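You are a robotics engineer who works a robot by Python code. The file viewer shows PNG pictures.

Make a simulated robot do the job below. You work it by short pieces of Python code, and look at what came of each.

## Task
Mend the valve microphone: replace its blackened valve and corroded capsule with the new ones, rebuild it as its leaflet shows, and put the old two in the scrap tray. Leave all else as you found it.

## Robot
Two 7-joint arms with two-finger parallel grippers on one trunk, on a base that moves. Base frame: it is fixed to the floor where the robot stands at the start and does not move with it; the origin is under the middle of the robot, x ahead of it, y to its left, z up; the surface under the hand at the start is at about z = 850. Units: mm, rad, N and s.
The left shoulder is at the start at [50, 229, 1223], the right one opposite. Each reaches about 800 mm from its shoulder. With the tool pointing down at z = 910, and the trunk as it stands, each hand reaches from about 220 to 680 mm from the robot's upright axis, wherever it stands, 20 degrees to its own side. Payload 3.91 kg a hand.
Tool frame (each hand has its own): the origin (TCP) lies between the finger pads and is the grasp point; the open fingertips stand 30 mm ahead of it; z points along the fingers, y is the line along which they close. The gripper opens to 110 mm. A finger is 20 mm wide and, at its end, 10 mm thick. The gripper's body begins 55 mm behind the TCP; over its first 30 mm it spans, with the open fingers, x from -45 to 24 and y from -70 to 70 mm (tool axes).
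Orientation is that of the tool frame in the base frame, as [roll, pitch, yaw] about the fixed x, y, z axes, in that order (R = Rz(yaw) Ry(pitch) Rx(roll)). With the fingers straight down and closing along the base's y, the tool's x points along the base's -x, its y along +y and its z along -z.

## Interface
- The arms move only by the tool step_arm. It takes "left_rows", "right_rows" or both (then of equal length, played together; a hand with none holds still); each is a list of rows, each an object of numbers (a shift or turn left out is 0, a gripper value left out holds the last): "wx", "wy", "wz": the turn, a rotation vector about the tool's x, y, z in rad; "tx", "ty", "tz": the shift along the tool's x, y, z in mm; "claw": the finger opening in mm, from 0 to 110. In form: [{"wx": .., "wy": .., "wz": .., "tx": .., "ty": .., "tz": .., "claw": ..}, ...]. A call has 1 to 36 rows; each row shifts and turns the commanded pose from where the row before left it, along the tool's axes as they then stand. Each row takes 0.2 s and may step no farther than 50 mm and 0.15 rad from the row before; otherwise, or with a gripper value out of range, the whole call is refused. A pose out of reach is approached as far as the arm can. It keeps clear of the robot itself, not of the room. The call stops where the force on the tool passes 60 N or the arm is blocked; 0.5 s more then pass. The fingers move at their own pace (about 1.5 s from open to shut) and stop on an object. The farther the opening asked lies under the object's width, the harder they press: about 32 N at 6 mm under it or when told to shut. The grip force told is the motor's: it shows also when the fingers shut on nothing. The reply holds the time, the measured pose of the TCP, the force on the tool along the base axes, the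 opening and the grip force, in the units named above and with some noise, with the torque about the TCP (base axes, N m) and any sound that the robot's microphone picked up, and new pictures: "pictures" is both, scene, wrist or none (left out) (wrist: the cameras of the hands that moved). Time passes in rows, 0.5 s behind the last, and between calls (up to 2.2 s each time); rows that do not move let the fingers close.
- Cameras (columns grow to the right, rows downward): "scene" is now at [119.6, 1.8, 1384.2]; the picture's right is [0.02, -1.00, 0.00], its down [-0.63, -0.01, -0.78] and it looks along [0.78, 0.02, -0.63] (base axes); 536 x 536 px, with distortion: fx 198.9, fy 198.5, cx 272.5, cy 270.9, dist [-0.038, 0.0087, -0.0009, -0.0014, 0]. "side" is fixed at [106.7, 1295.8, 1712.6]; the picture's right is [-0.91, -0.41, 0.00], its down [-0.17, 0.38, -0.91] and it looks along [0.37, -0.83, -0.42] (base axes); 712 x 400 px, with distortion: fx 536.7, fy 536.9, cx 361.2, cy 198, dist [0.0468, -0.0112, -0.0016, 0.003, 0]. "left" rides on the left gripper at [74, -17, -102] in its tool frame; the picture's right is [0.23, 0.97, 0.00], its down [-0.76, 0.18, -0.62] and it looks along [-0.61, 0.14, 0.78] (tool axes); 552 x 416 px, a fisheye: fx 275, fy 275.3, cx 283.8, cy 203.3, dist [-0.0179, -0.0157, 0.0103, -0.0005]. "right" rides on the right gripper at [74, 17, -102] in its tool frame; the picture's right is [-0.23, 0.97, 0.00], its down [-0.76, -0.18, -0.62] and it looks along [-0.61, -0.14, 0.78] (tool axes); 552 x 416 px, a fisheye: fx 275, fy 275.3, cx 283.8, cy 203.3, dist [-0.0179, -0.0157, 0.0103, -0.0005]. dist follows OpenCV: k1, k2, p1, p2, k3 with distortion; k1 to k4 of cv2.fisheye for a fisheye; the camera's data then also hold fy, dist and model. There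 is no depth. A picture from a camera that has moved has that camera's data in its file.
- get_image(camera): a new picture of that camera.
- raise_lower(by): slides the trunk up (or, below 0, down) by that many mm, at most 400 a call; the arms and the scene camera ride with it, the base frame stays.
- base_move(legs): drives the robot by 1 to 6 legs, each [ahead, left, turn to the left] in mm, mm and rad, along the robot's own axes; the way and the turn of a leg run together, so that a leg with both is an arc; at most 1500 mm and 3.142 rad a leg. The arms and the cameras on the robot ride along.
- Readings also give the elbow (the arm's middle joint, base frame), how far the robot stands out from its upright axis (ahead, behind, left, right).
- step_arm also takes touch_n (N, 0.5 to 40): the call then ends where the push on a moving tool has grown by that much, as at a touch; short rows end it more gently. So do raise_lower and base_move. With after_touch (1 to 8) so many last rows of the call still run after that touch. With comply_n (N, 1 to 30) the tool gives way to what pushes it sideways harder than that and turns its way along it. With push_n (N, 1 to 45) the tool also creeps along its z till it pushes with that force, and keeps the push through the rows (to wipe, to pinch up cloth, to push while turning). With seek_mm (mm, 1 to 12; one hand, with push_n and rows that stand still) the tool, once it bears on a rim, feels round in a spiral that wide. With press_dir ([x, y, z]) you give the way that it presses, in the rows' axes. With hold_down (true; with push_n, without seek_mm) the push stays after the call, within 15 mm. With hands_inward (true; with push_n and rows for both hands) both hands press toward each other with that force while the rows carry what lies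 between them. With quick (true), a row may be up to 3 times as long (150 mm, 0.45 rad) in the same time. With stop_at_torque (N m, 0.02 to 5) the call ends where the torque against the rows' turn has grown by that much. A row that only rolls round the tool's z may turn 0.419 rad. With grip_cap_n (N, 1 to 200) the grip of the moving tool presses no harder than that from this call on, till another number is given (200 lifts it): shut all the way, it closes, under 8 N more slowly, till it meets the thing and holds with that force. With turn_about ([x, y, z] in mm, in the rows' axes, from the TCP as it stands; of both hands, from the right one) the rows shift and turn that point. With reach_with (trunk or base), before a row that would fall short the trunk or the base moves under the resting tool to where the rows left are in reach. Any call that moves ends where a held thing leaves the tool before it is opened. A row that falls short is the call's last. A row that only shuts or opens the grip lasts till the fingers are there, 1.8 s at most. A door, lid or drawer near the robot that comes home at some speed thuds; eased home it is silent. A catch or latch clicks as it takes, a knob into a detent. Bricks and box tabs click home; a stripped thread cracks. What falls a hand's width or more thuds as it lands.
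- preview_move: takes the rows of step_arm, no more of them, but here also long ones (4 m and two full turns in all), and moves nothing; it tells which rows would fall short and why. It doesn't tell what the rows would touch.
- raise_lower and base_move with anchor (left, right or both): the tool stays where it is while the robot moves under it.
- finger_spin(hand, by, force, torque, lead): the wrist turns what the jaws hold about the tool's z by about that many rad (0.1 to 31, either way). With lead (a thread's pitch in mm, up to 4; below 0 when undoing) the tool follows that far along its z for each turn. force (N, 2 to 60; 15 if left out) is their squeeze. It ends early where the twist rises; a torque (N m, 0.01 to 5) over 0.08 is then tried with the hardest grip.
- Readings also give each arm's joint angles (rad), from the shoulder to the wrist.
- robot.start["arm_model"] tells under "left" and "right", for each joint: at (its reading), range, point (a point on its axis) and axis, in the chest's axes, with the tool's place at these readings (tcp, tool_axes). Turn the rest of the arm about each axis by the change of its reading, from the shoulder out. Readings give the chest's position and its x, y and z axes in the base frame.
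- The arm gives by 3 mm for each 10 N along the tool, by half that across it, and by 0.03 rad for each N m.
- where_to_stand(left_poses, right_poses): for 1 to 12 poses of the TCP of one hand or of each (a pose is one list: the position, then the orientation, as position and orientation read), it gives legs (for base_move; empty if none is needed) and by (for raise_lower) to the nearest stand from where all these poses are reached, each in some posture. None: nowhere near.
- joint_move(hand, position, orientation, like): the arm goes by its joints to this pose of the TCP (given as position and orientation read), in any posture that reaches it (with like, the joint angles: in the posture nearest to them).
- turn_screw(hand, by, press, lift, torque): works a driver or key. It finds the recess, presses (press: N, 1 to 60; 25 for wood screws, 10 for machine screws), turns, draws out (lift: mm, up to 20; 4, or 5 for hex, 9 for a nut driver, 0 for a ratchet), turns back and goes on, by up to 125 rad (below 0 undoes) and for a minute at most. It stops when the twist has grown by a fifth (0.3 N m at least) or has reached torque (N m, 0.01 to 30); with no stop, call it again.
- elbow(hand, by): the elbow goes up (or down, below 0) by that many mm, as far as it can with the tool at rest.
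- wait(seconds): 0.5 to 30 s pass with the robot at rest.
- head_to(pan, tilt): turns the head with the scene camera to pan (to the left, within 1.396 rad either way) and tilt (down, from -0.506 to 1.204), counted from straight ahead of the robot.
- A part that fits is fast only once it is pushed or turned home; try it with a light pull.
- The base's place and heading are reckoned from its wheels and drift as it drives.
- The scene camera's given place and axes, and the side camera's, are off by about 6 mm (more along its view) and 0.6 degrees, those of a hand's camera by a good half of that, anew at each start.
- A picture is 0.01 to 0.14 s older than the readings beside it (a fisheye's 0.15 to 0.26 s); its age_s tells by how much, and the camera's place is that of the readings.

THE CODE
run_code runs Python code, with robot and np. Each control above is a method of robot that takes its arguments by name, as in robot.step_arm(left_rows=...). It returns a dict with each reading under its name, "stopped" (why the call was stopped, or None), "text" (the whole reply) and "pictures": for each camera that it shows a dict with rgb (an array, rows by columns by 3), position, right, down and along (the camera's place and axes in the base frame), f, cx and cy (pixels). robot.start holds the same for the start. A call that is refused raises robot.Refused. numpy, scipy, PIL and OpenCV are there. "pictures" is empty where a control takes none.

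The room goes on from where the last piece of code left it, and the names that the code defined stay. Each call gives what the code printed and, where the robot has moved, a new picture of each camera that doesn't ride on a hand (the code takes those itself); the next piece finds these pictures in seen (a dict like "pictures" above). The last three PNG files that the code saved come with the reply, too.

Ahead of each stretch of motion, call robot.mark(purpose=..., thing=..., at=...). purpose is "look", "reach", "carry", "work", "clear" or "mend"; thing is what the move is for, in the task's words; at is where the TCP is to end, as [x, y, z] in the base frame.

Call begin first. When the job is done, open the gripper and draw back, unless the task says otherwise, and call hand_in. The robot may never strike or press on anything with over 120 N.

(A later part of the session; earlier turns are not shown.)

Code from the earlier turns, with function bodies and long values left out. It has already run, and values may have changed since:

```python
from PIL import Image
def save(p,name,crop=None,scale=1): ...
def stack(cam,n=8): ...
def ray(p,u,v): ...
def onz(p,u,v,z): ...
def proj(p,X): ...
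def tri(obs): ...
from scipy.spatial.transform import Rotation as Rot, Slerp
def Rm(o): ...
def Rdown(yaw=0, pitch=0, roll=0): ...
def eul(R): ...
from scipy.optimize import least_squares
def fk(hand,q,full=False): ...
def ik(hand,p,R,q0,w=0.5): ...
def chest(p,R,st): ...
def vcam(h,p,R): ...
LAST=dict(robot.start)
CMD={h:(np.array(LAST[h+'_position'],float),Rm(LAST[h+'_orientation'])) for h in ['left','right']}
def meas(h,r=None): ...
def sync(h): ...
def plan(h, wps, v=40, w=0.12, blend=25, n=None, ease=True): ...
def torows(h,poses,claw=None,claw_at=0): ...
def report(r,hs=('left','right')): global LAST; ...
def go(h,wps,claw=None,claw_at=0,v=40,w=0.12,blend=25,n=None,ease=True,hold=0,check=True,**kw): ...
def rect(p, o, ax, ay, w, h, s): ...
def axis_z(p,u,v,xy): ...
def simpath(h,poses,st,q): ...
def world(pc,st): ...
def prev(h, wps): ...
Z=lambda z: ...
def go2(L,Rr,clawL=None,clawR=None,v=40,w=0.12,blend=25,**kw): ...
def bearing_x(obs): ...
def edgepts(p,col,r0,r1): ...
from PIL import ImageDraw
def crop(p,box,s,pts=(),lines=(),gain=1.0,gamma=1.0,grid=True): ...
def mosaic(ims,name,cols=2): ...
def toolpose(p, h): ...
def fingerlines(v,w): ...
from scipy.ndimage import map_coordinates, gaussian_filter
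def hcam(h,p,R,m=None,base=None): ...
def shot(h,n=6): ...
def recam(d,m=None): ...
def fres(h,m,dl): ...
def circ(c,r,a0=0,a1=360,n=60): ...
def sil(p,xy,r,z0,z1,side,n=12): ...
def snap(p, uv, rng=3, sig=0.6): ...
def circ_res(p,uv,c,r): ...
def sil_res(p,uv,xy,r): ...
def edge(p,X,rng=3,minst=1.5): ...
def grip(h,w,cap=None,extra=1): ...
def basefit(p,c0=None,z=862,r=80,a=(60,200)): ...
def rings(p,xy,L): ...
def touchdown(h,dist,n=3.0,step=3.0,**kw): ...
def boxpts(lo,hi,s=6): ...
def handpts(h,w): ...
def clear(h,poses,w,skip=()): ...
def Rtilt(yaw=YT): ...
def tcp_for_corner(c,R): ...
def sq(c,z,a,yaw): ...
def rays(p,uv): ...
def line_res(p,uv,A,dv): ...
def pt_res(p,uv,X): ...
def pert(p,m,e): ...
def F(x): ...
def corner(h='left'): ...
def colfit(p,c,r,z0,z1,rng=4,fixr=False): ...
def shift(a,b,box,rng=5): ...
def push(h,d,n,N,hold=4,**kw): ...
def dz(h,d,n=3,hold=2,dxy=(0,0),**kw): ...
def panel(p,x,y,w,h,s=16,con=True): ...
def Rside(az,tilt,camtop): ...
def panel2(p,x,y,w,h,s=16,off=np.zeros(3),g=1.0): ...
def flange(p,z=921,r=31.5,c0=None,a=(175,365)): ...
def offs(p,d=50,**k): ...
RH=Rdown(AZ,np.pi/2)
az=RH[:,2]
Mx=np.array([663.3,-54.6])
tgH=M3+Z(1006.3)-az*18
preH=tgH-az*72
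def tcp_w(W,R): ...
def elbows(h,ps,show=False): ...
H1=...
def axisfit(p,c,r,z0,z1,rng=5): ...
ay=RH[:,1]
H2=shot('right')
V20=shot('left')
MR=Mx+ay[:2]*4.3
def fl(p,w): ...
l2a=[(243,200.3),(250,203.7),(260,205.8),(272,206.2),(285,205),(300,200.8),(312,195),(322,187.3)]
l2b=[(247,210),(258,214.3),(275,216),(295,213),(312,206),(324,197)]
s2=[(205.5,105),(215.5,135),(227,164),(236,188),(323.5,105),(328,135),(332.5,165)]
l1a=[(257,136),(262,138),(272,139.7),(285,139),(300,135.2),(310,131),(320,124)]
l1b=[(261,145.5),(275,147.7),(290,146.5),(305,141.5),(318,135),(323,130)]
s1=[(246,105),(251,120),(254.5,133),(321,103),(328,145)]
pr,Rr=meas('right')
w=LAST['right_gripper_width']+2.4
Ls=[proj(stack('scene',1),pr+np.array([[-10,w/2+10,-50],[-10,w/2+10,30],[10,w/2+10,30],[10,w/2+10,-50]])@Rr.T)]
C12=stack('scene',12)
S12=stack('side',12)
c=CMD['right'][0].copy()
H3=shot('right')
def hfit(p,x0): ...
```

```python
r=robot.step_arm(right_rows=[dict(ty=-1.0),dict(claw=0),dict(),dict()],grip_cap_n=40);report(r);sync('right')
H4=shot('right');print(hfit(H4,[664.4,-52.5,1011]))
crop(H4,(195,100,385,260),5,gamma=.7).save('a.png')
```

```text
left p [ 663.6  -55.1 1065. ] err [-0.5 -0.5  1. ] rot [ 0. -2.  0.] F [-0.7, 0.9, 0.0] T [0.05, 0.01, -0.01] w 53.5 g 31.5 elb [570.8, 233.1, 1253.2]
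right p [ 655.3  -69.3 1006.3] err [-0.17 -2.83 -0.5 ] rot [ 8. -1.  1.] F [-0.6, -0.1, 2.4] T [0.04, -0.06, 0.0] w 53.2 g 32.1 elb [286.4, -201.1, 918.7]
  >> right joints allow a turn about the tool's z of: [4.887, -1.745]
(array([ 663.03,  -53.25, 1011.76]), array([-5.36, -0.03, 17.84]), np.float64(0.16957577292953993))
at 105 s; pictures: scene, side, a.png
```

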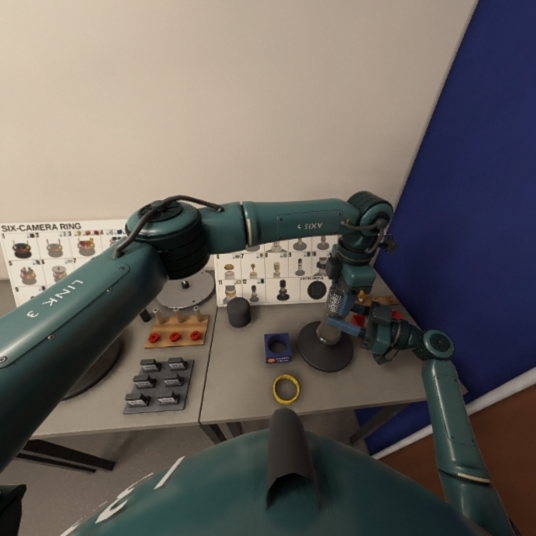

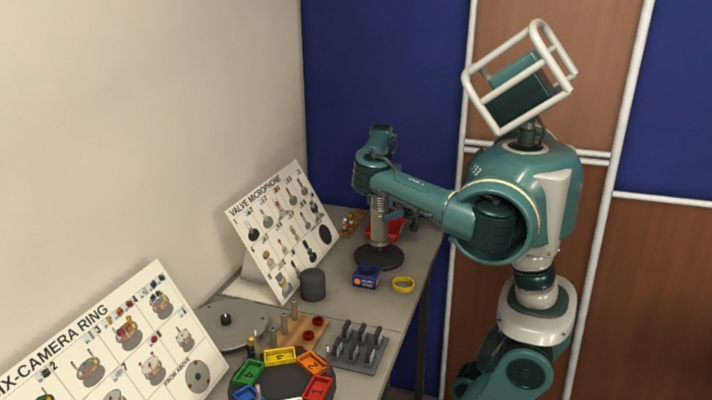

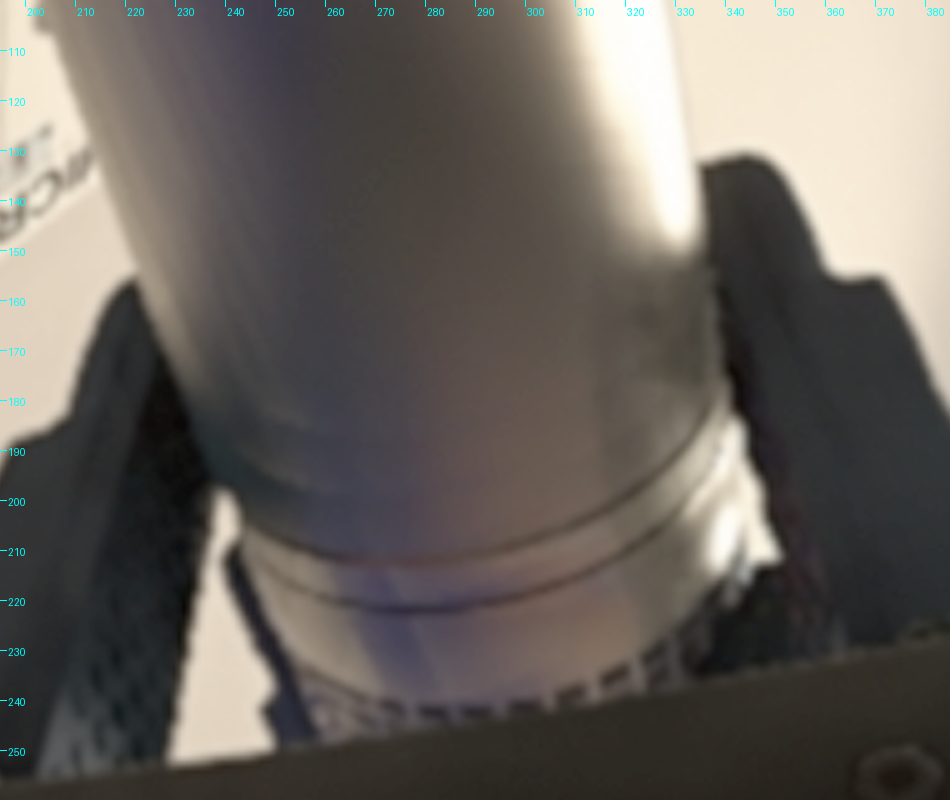

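```python
robot.mark(purpose='work',thing='grille',at=[663.6,-55,1076])
Lr=[dict(),dict()]+[dict(tz=-1.8)]*6+[dict()]
Rr_=[dict(tx=1.5)]*2+[dict(tx=.15)]*6+[dict()]
r=robot.step_arm(left_rows=Lr,right_rows=Rr_);report(r)
H5=shot('right');V21=shot('left');S12=stack('side',12)
mosaic([crop(H5,(215,140,365,260),5,gamma=.7),crop(V21,(210,58,370,200),4,gamma=.7),crop(S12,(362,193,412,228),15,gamma=.8)],'a.png')
```

```text
left p [ 664.1  -55.6 1067.5] err [ 0.  -1.   3.5] rot [-2. -0.  0.] F [0.8, -2.1, -21.0] T [-0.13, -0.08, 0.0] w 53.5 g 31.5 elb [572.4, 233.5, 1253.6]
right p [ 655.1  -68.8 1008.9] err [-0.2  0.5  2.6] rot [ 12. -10.   1.] F [-1.2, 2.2, 17.0] T [0.3, -0.1, -0.01] w 53.0 g 31.4 elb [288.9, -200.0, 919.6]
  >> left joints allow a turn about the tool's z of: [2.793, -3.142] | right joints allow a turn about the tool's z of: [4.887, -1.745]
at 107 s; pictures: scene, side, a.png
```

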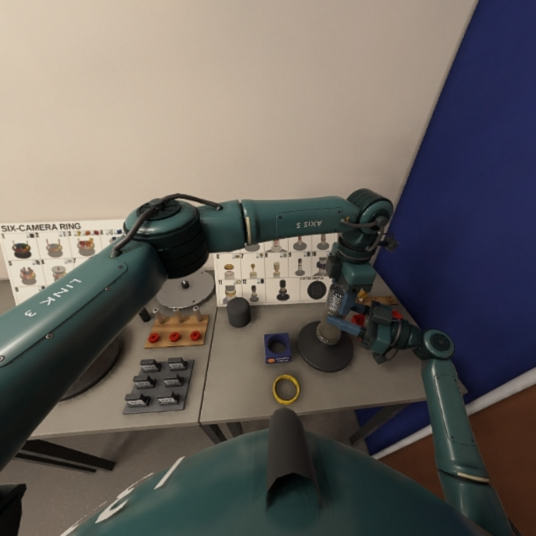

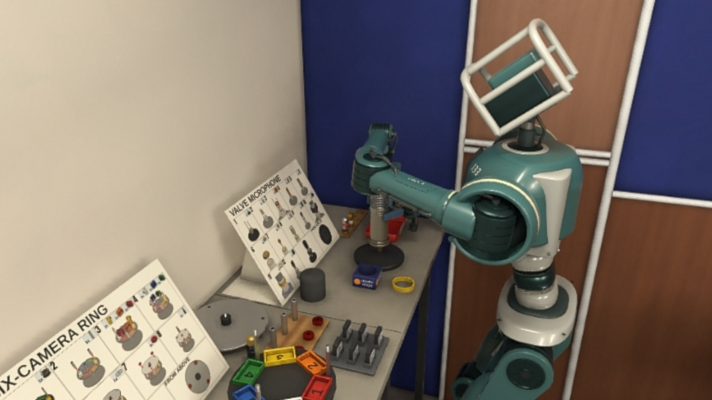

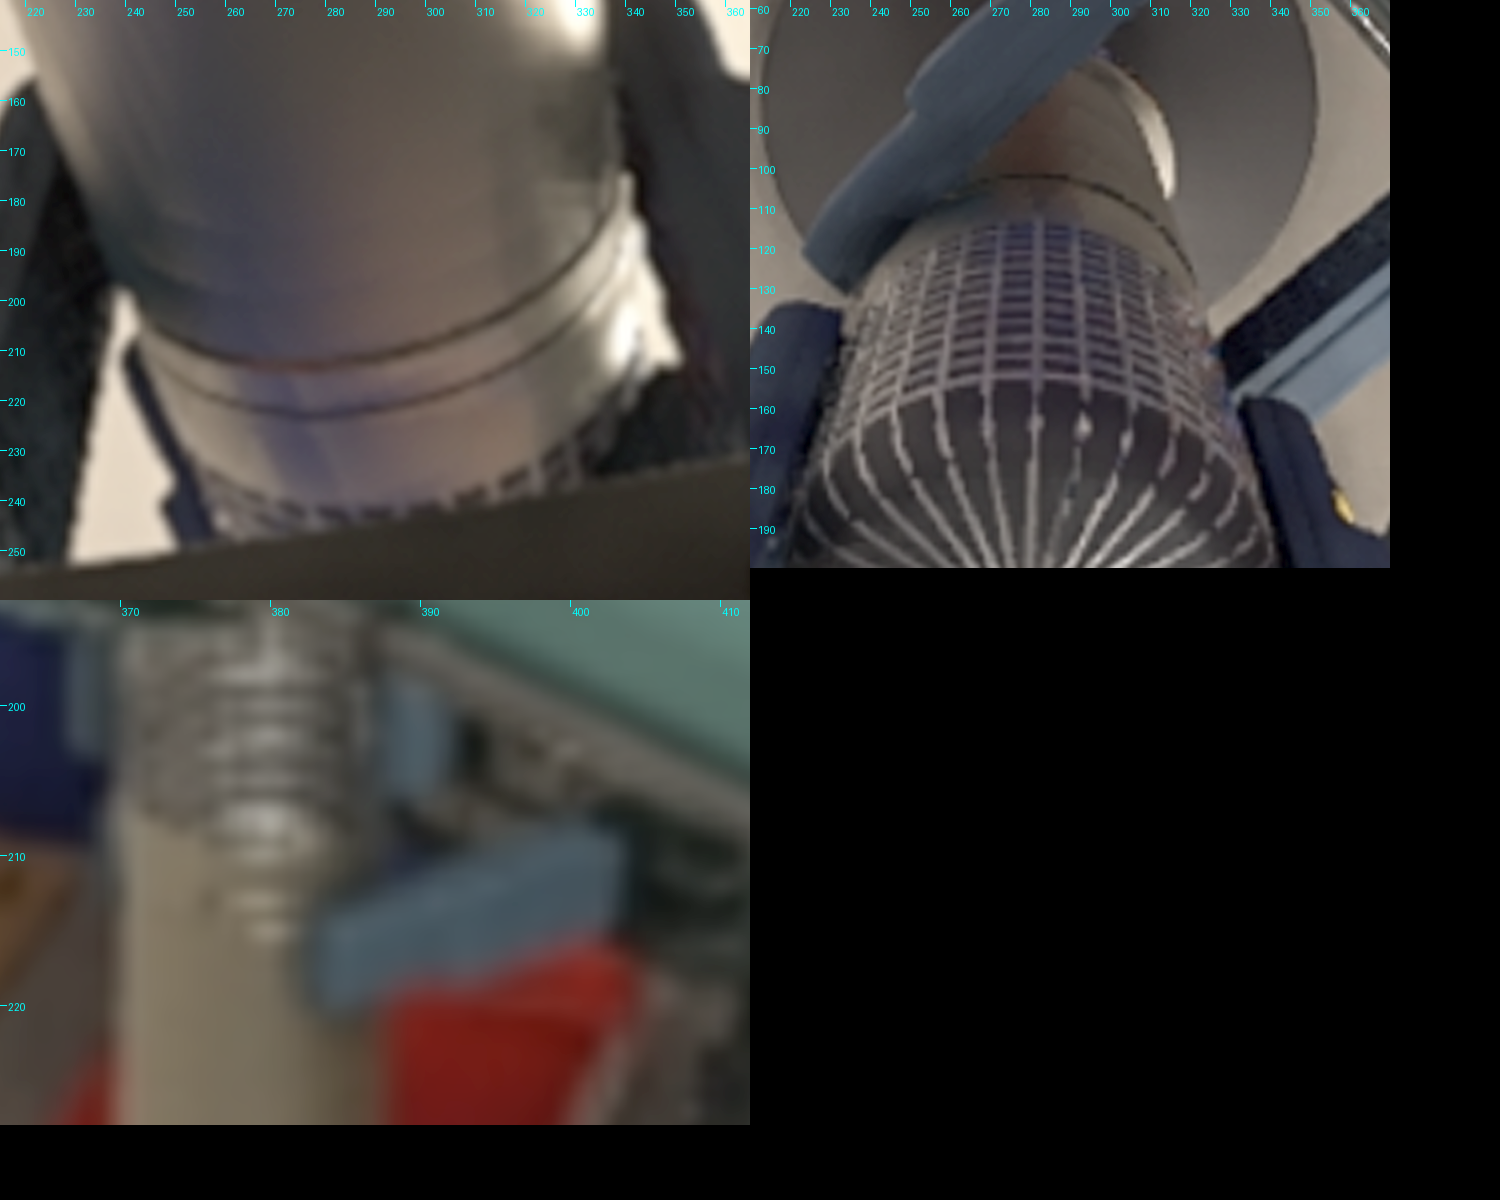

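```python
r=robot.step_arm(left_rows=[dict(tz=3)]*3+[dict()],right_rows=[dict(tx=-.5)]*3+[dict()]);report(r)
V22=shot('left');H6=shot('right')
r=robot.step_arm(left_rows=[dict(wz=-0.06)]*10,stop_at_torque=0.25);report(r)
V23=shot('left');H7=shot('right')
mosaic([crop(H6,(215,140,365,260),5,gamma=.7),crop(H7,(215,140,365,260),5,gamma=.7),crop(V22,(200,20,380,200),4,gamma=.7),crop(V23,(200,20,380,200),4,gamma=.7)],'a.png')
print(Rot.from_matrix(V23['R']@V22['R'].T).as_rotvec())
```

```text
left p [ 662.9  -56.  1066.6] err [-1.2 -1.4  2.6] rot [ 1.  2. -1.] F [-2.0, 1.0, -3.8] T [0.04, 0.08, 0.01] w 53.5 g 31.9 elb [569.6, 232.6, 1251.6]
right p [ 655.8  -70.4 1004.9] err [ 0.5 -1.1 -1.4] rot [ 1. -2. -2.] F [0.5, -0.4, 3.8] T [0.11, -0.12, 0.03] w 52.6 g 31.8 elb [287.1, -203.9, 917.3]
  >> left joints allow a turn about the tool's z of: [2.793, -3.142] | right joints allow a turn about the tool's z of: [4.887, -1.745]
left p [ 662.9  -55.8 1066.5] err [-1.2 -1.2  2.5] rot [ -0.  -2. 592.] F [0.9, -1.2, -2.3] T [0.01, -0.02, -0.01] w 53.5 g 32.2 elb [571.2, 231.8, 1254.8]
right p [ 655.4  -70.5 1004.8] err [ 0.1 -1.2 -1.5] rot [-0. -6.  3.] F [-1.9, 0.0, 4.2] T [0.08, -0.18, 0.1] w 52.6 g 31.1 elb [287.1, -203.9, 917.3]
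  >> left joints allow a turn about the tool's z of: [3.316, -2.618]
[-0.   -0.    0.59]
at 110 s; pictures: scene, side, a.png
```

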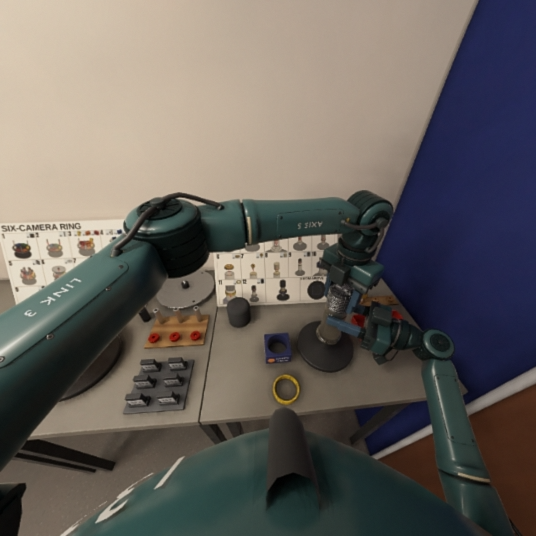

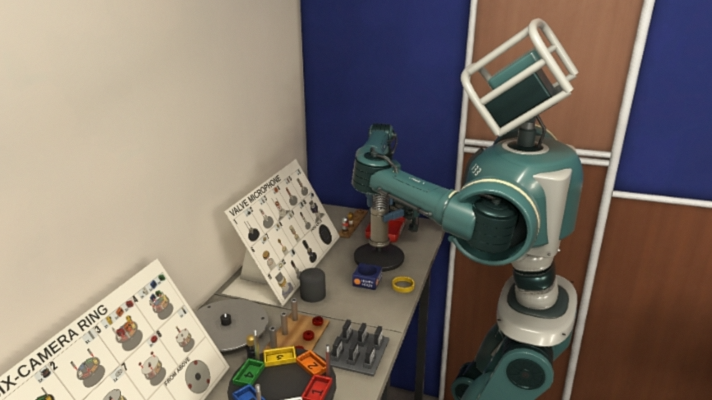

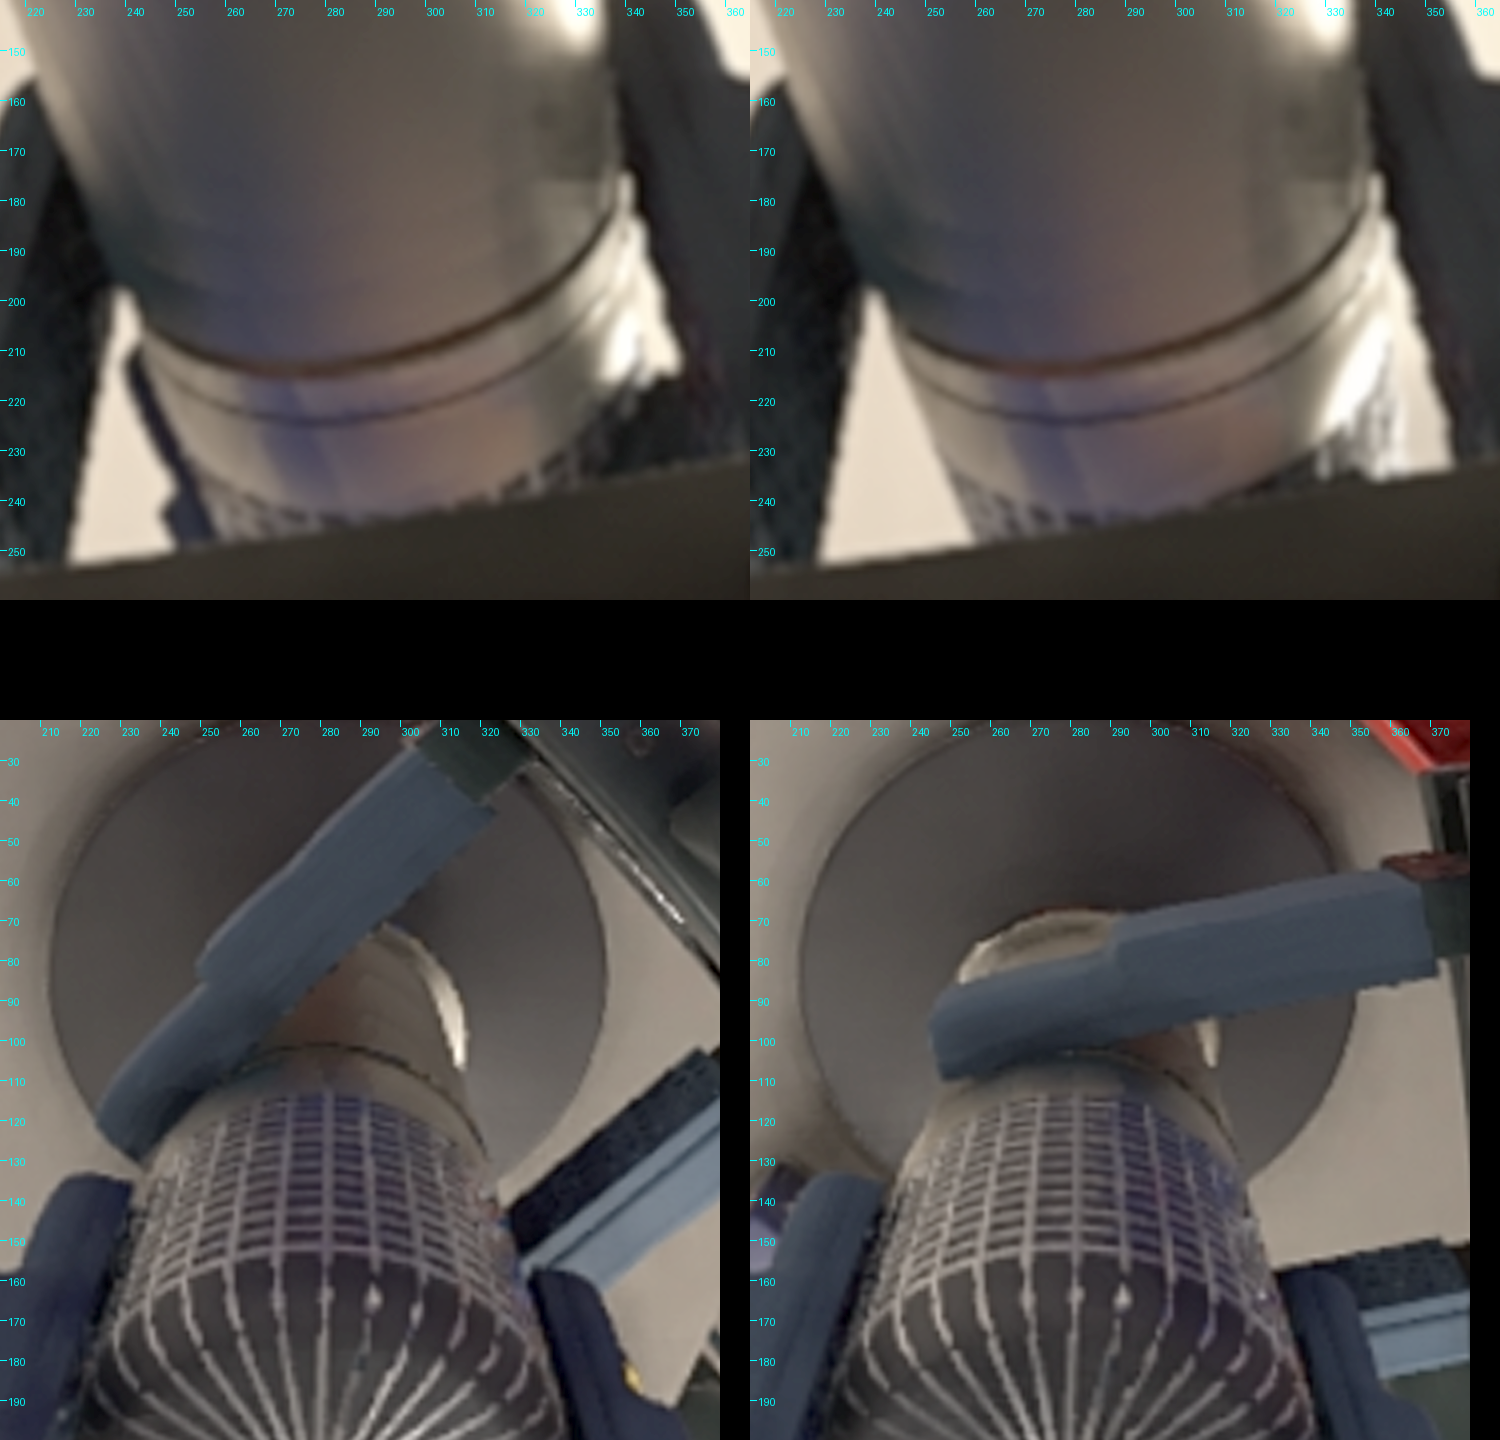

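```python
TURN=0.6
r=robot.step_arm(left_rows=[dict(wz=-0.1,tz=-.25)]*10,stop_at_torque=0.2);report(r)
V24=shot('left');H8=shot('right')
mosaic([crop(H7,(215,140,365,260),5,gamma=.7),crop(H8,(215,140,365,260),5,gamma=.7),crop(V23,(200,20,380,200),4,gamma=.7),crop(V24,(200,20,380,200),4,gamma=.7)],'a.png')
print(Rot.from_matrix(V24['R']@V22['R'].T).as_rotvec())
```

```text
left p [ 663.3  -55.2 1066.5] err [-0.8 -0.6  2.5] rot [   2.   -2. 1603.] F [2.2, 2.5, -6.1] T [0.18, -0.17, -0.06] w 53.5 g 31.9 elb [569.4, 231.6, 1263.8]
right p [ 655.5  -70.6 1004.8] err [ 0.2 -1.3 -1.5] rot [ 0. -3. -1.] F [-2.0, -1.7, 5.6] T [0.08, -0.13, 0.08] w 52.6 g 31.8 elb [287.1, -203.9, 917.3]
  >> left joints allow a turn about the tool's z of: [4.363, -1.571]
[ 0.  -0.   1.6]
at 112 s; pictures: scene, side, a.png
```

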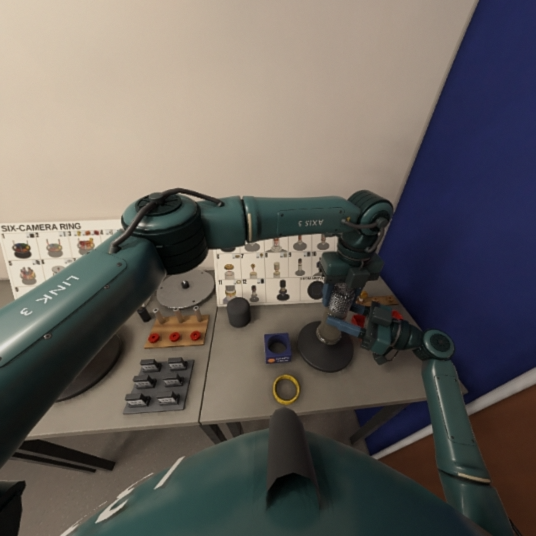

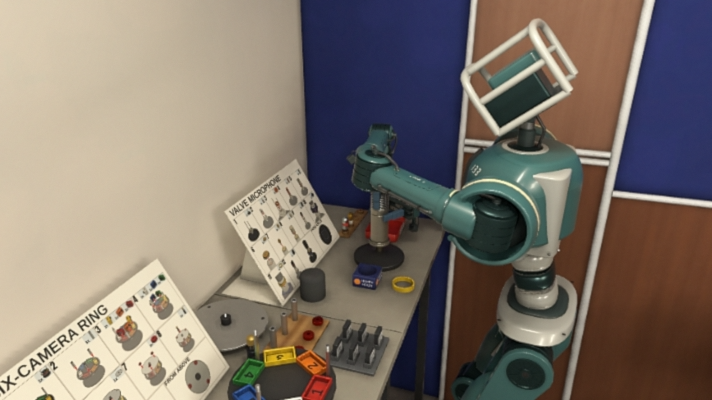

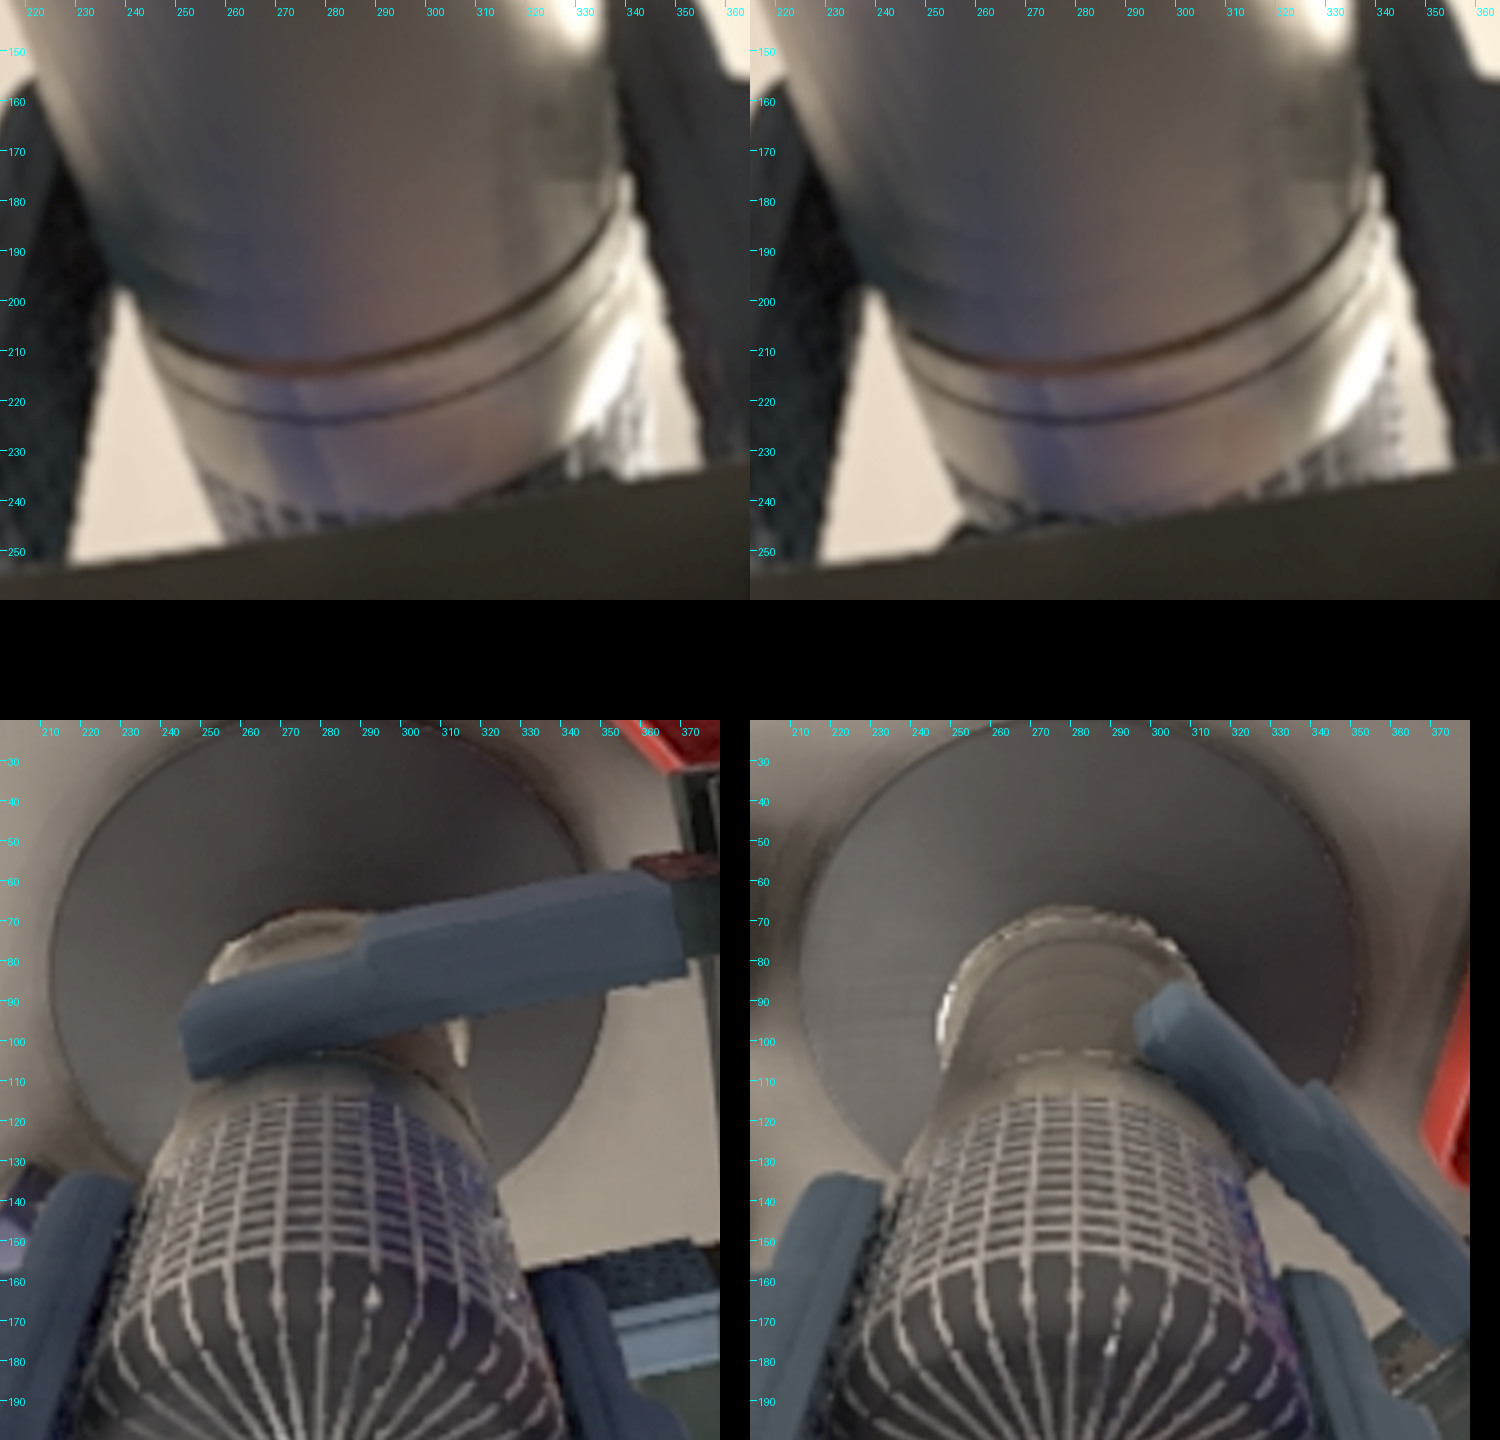

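```python
def prof(p,x0=278,x1=296):
    g=p['rgb'].astype(float).sum(2);s=np.arange(-16,24,.25);c=[664,-53]
    out=0
    for u in range(x0,x1,2):
        col=map_coordinates(g,[np.arange(216,230,.1),np.full(140,u)],order=3);v=216+.1*np.argmin(col)
        out=out+map_coordinates(g,[v+s,np.full(len(s),u)],order=3)
    return s,out/len(range(x0,x1,2))
im=Image.new('RGB',(1300,700),'white');d=ImageDraw.Draw(im)
for p,col in [(H4,'black'),(H5,'gray'),(H6,'red'),(H7,'green'),(H8,'blue')]:
    s_,pr=prof(p);ref=pr[(s_>4)&(s_<9)].mean();pr=pr/ref
    d.line([(20+(a+16)*31,690-b*550) for a,b in zip(s_,pr)],fill=col,width=2)
    print(col,'joint darkness',np.sum((1-pr)[(s_>-3)&(s_<3)])*.25)
im.save('a.png')
```

```text
black joint darkness 1.1518268035868382
gray joint darkness 0.983936483995942
red joint darkness 0.8861611229293749
green joint darkness 0.9561156086341442
blue joint darkness 1.0915917635907482
at 112 s; pictures: a.png
```

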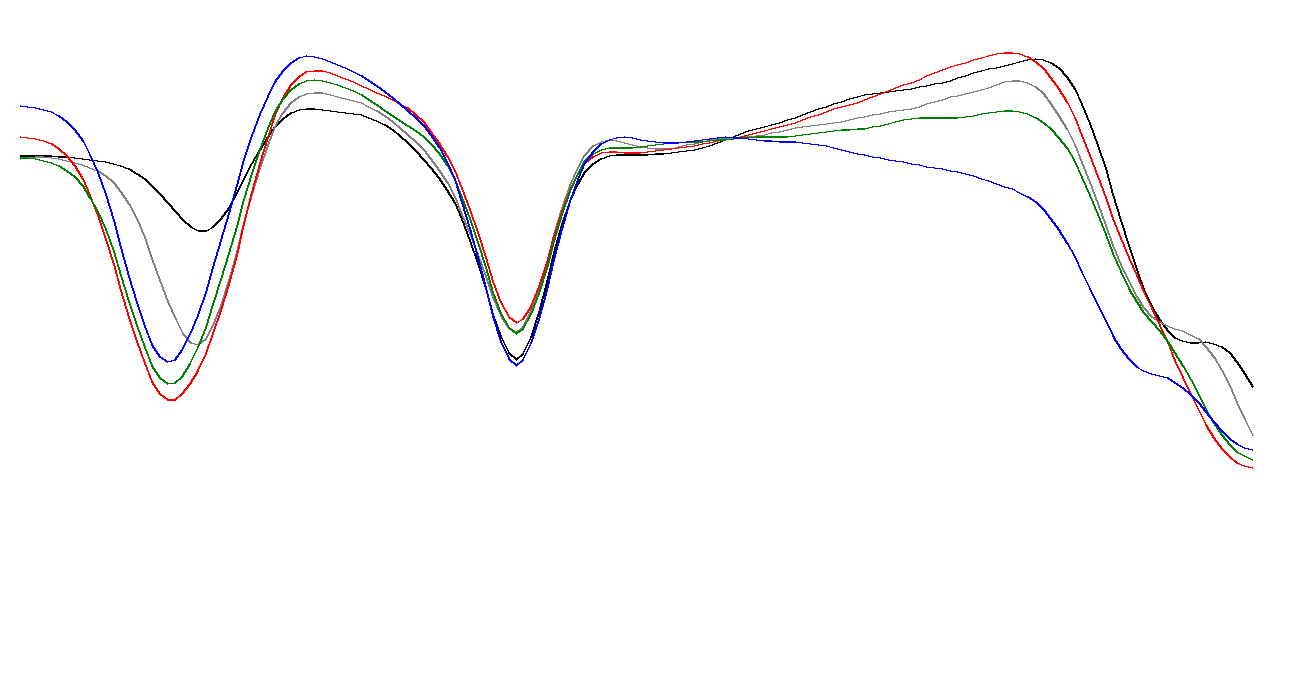

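```python
r=robot.step_arm(left_rows=[dict(wz=-0.2,tz=-.04)]*7,stop_at_torque=0.25);report(r)
V25=shot('left');H9=shot('right')
mosaic([crop(H8,(215,140,365,260),5,gamma=.7),crop(H9,(215,140,365,260),5,gamma=.7),crop(V24,(200,20,380,200),4,gamma=.7),crop(V25,(200,20,380,200),4,gamma=.7)],'a.png')
print(Rot.from_matrix(V25['R']@V22['R'].T).as_rotvec(),r['left_joint angles'])
```

```text
left p [ 663.4  -54.8 1065.5] err [-0.7 -0.2  1.5] rot [  -6.  -15. 3002.] F [1.9, 4.6, -5.1] T [0.25, -0.02, -0.06] w 53.5 g 31.8 elb [566.0, 229.2, 1275.8]
right p [ 655.5  -70.7 1004.8] err [ 0.2 -1.4 -1.5] rot [ 3. -4. -1.] F [-2.8, -2.3, 4.7] T [0.07, -0.11, 0.02] w 52.6 g 31.9 elb [287.1, -203.9, 917.3]
  >> left joints allow a turn about the tool's z of: [5.76, -0.175]
[-0.   -0.02  3.  ] [1.749, -0.229, -1.702, 1.107, -1.346, 1.508, 2.841]
at 114 s; pictures: scene, side, a.png
```

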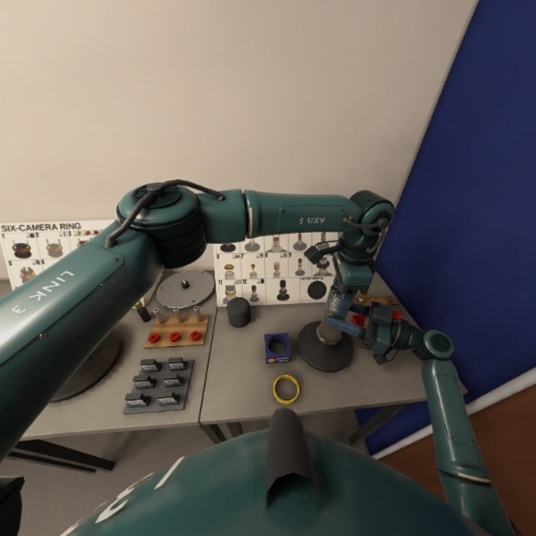

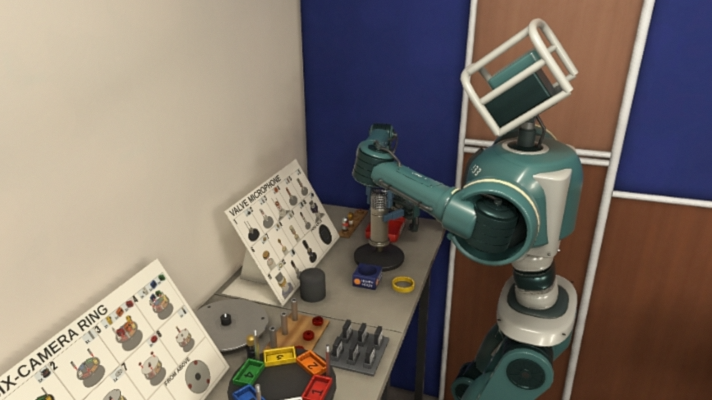

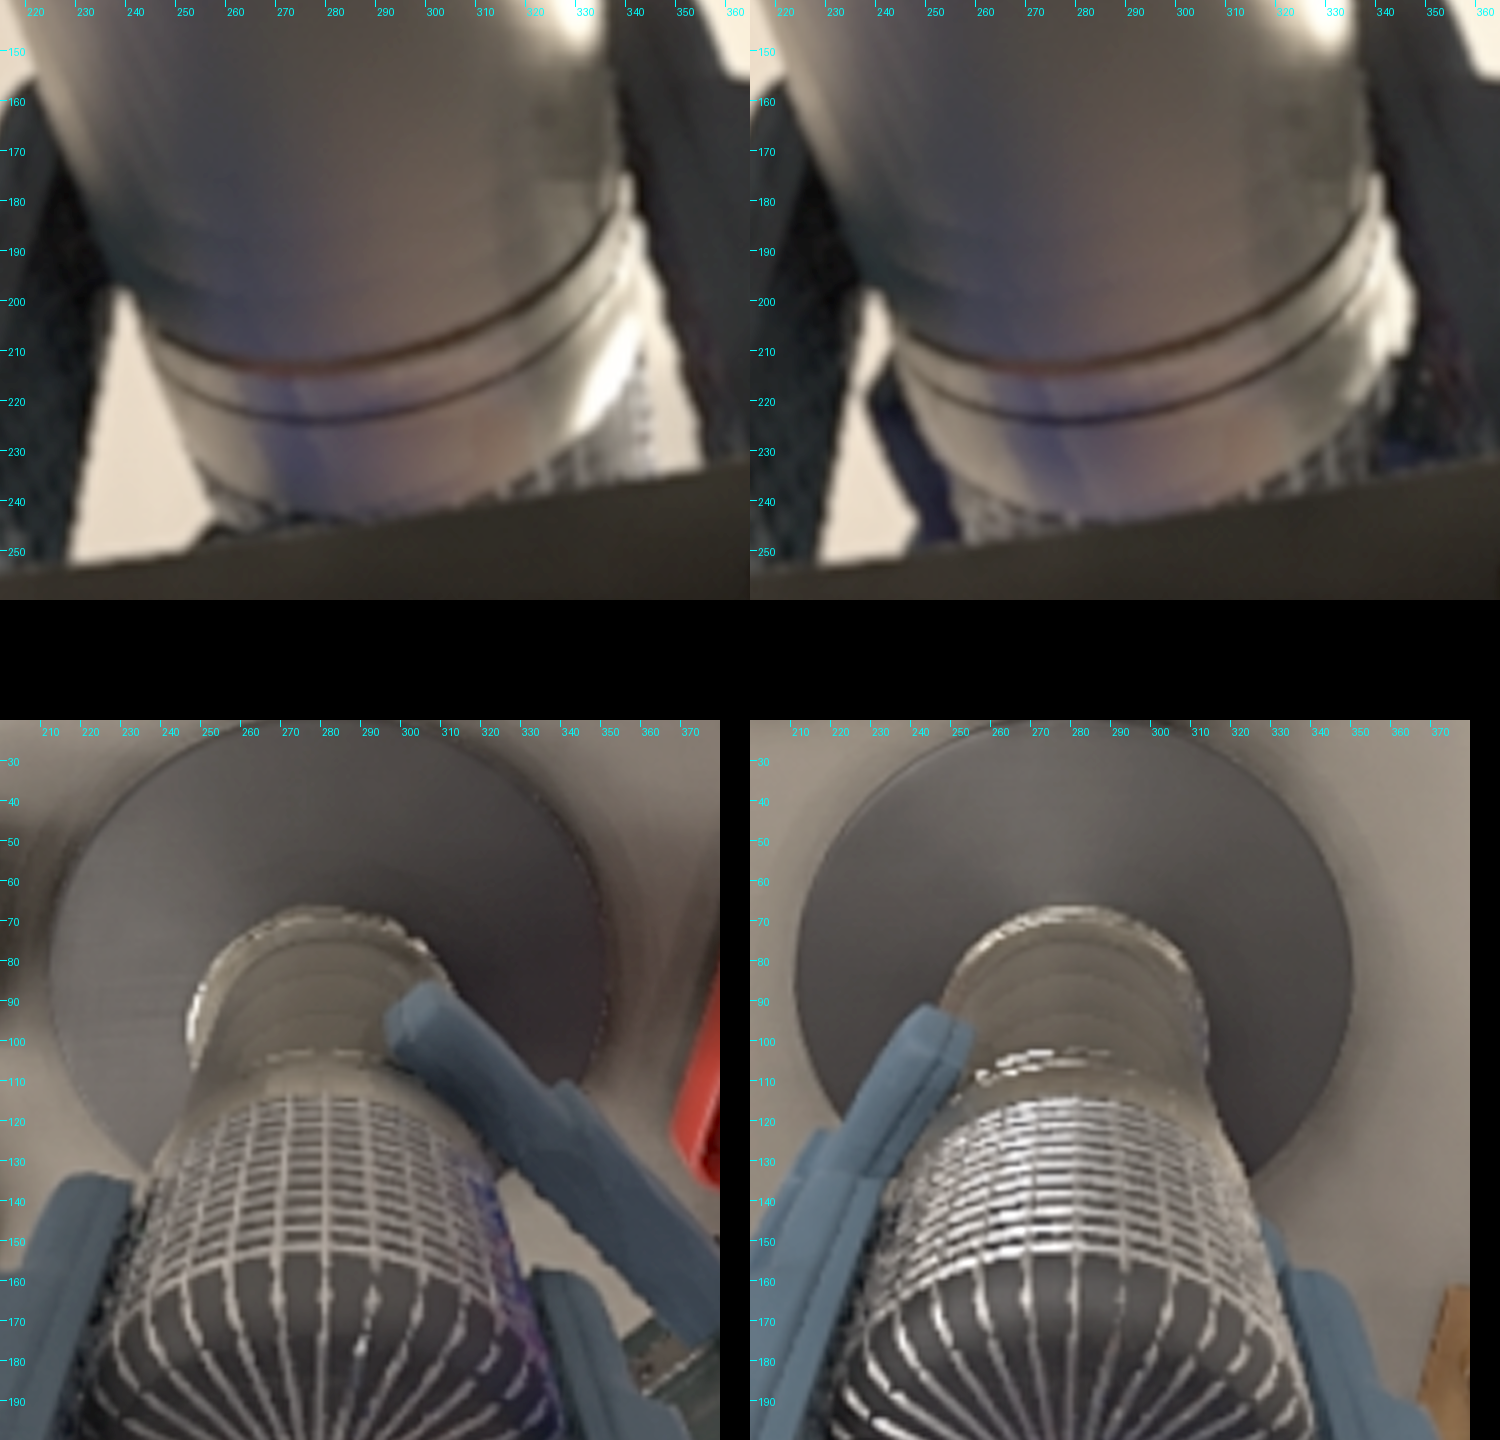

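```python
def plotprof(L,x0=296,x1=312):
    im=Image.new('RGB',(1300,700),'white');d=ImageDraw.Draw(im)
    for p,col in L:
        g=p['rgb'].astype(float).sum(2);s_=np.arange(-16,26,.25);pr=0;us=range(x0,x1,2)
        for u in us:
            v0=224-(u-280)**2*0.0085
            c_=map_coordinates(g,[np.arange(v0-5,v0+5,.1),np.full(100,u)],order=3);v=v0-5+.1*np.argmin(c_)
            pr=pr+map_coordinates(g,[v+s_,np.full(len(s_),u)],order=3)
        pr=pr/pr[(s_>4)&(s_<7)].mean()
        d.line([(20+(a+16)*30,690-b*520) for a,b in zip(s_,pr)],fill=col,width=2)
        print(col,'darkness',round(np.sum((1-pr)[(s_>-3)&(s_<3)])*.25,2))
    im.save('a.png')
plotprof([(H4,'black'),(H6,'red'),(H7,'green'),(H8,'blue'),(H9,'orange')],284,306)
```

```text
black darkness 0.94
red darkness 0.69
green darkness 0.67
blue darkness 1.05
orange darkness 1.31
at 114 s; pictures: a.png
```

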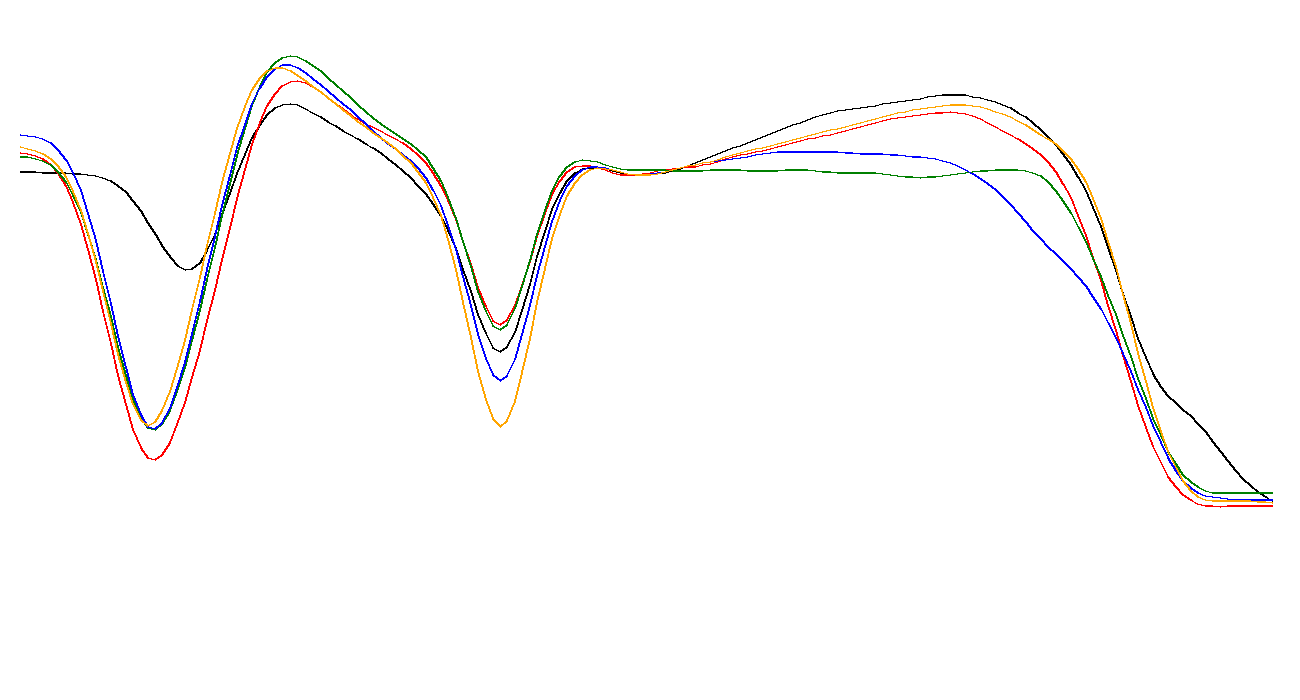

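```python
TURN=3.0
r=robot.step_arm(left_rows=[dict(tz=2.2),dict(claw=62)]+[dict(wz=w_) for w_ in [.15,.3]+[.4]*11+[.3,.15]]+[dict(claw=0)],grip_cap_n=22);report(r)
V26=shot('left');print(r['left_joint angles'])
r=robot.step_arm(left_rows=[dict(wz=-.12,tz=-1.2),dict(wz=-.22,tz=-1.0)]+[dict(wz=-0.3,tz=-.05)]*8+[dict(wz=-.2)],stop_at_torque=0.3);report(r)
V27=shot('left');H10=shot('right')
mosaic([crop(H9,(215,140,365,260),5,gamma=.7),crop(H10,(215,140,365,260),5,gamma=.7),crop(V26,(200,20,380,200),4,gamma=.7),crop(V27,(200,20,380,200),4,gamma=.7)],'a.png')
print(r['left_joint angles'])
```

```text
left p [ 663.4  -55.  1065.8] err [-0.7 -0.4  1.8] rot [    3.    -8. -2304.] F [1.0, 0.6, 0.5] T [0.02, 0.05, 0.0] w 53.1 g 18.7 elb [573.9, 234.3, 1245.9]
right p [ 655.4  -70.5 1004.7] err [ 0.1 -1.2 -1.6] rot [ 0. -3.  1.] F [-1.8, -0.4, 3.6] T [0.02, -0.09, 0.01] w 52.6 g 31.2 elb [287.1, -203.9, 917.3]
  >> left joints allow a turn about the tool's z of: [0.524, -5.411]
[1.644, -0.215, -1.553, 1.11, -1.51, 1.599, -2.452]
left p [ 663.2  -54.4 1067.7] err [-0.9  0.2  3.7] rot [  6.   1. 643.] F [-2.7, 4.7, -4.3] T [0.2, -0.09, -0.04] w 53.1 g 19.1 elb [568.6, 229.6, 1254.5]
right p [ 655.7  -70.6 1004.8] err [ 0.4 -1.3 -1.5] rot [ 1.  1. -2.] F [0.2, -1.8, 4.9] T [0.1, 0.01, 0.04] w 52.6 g 31.6 elb [287.1, -203.9, 917.3]
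  >> left joints allow a turn about the tool's z of: [3.491, -2.443]
[1.689, -0.222, -1.616, 1.103, -1.433, 1.566, 0.487]
at 122 s; pictures: scene, side, a.png
```

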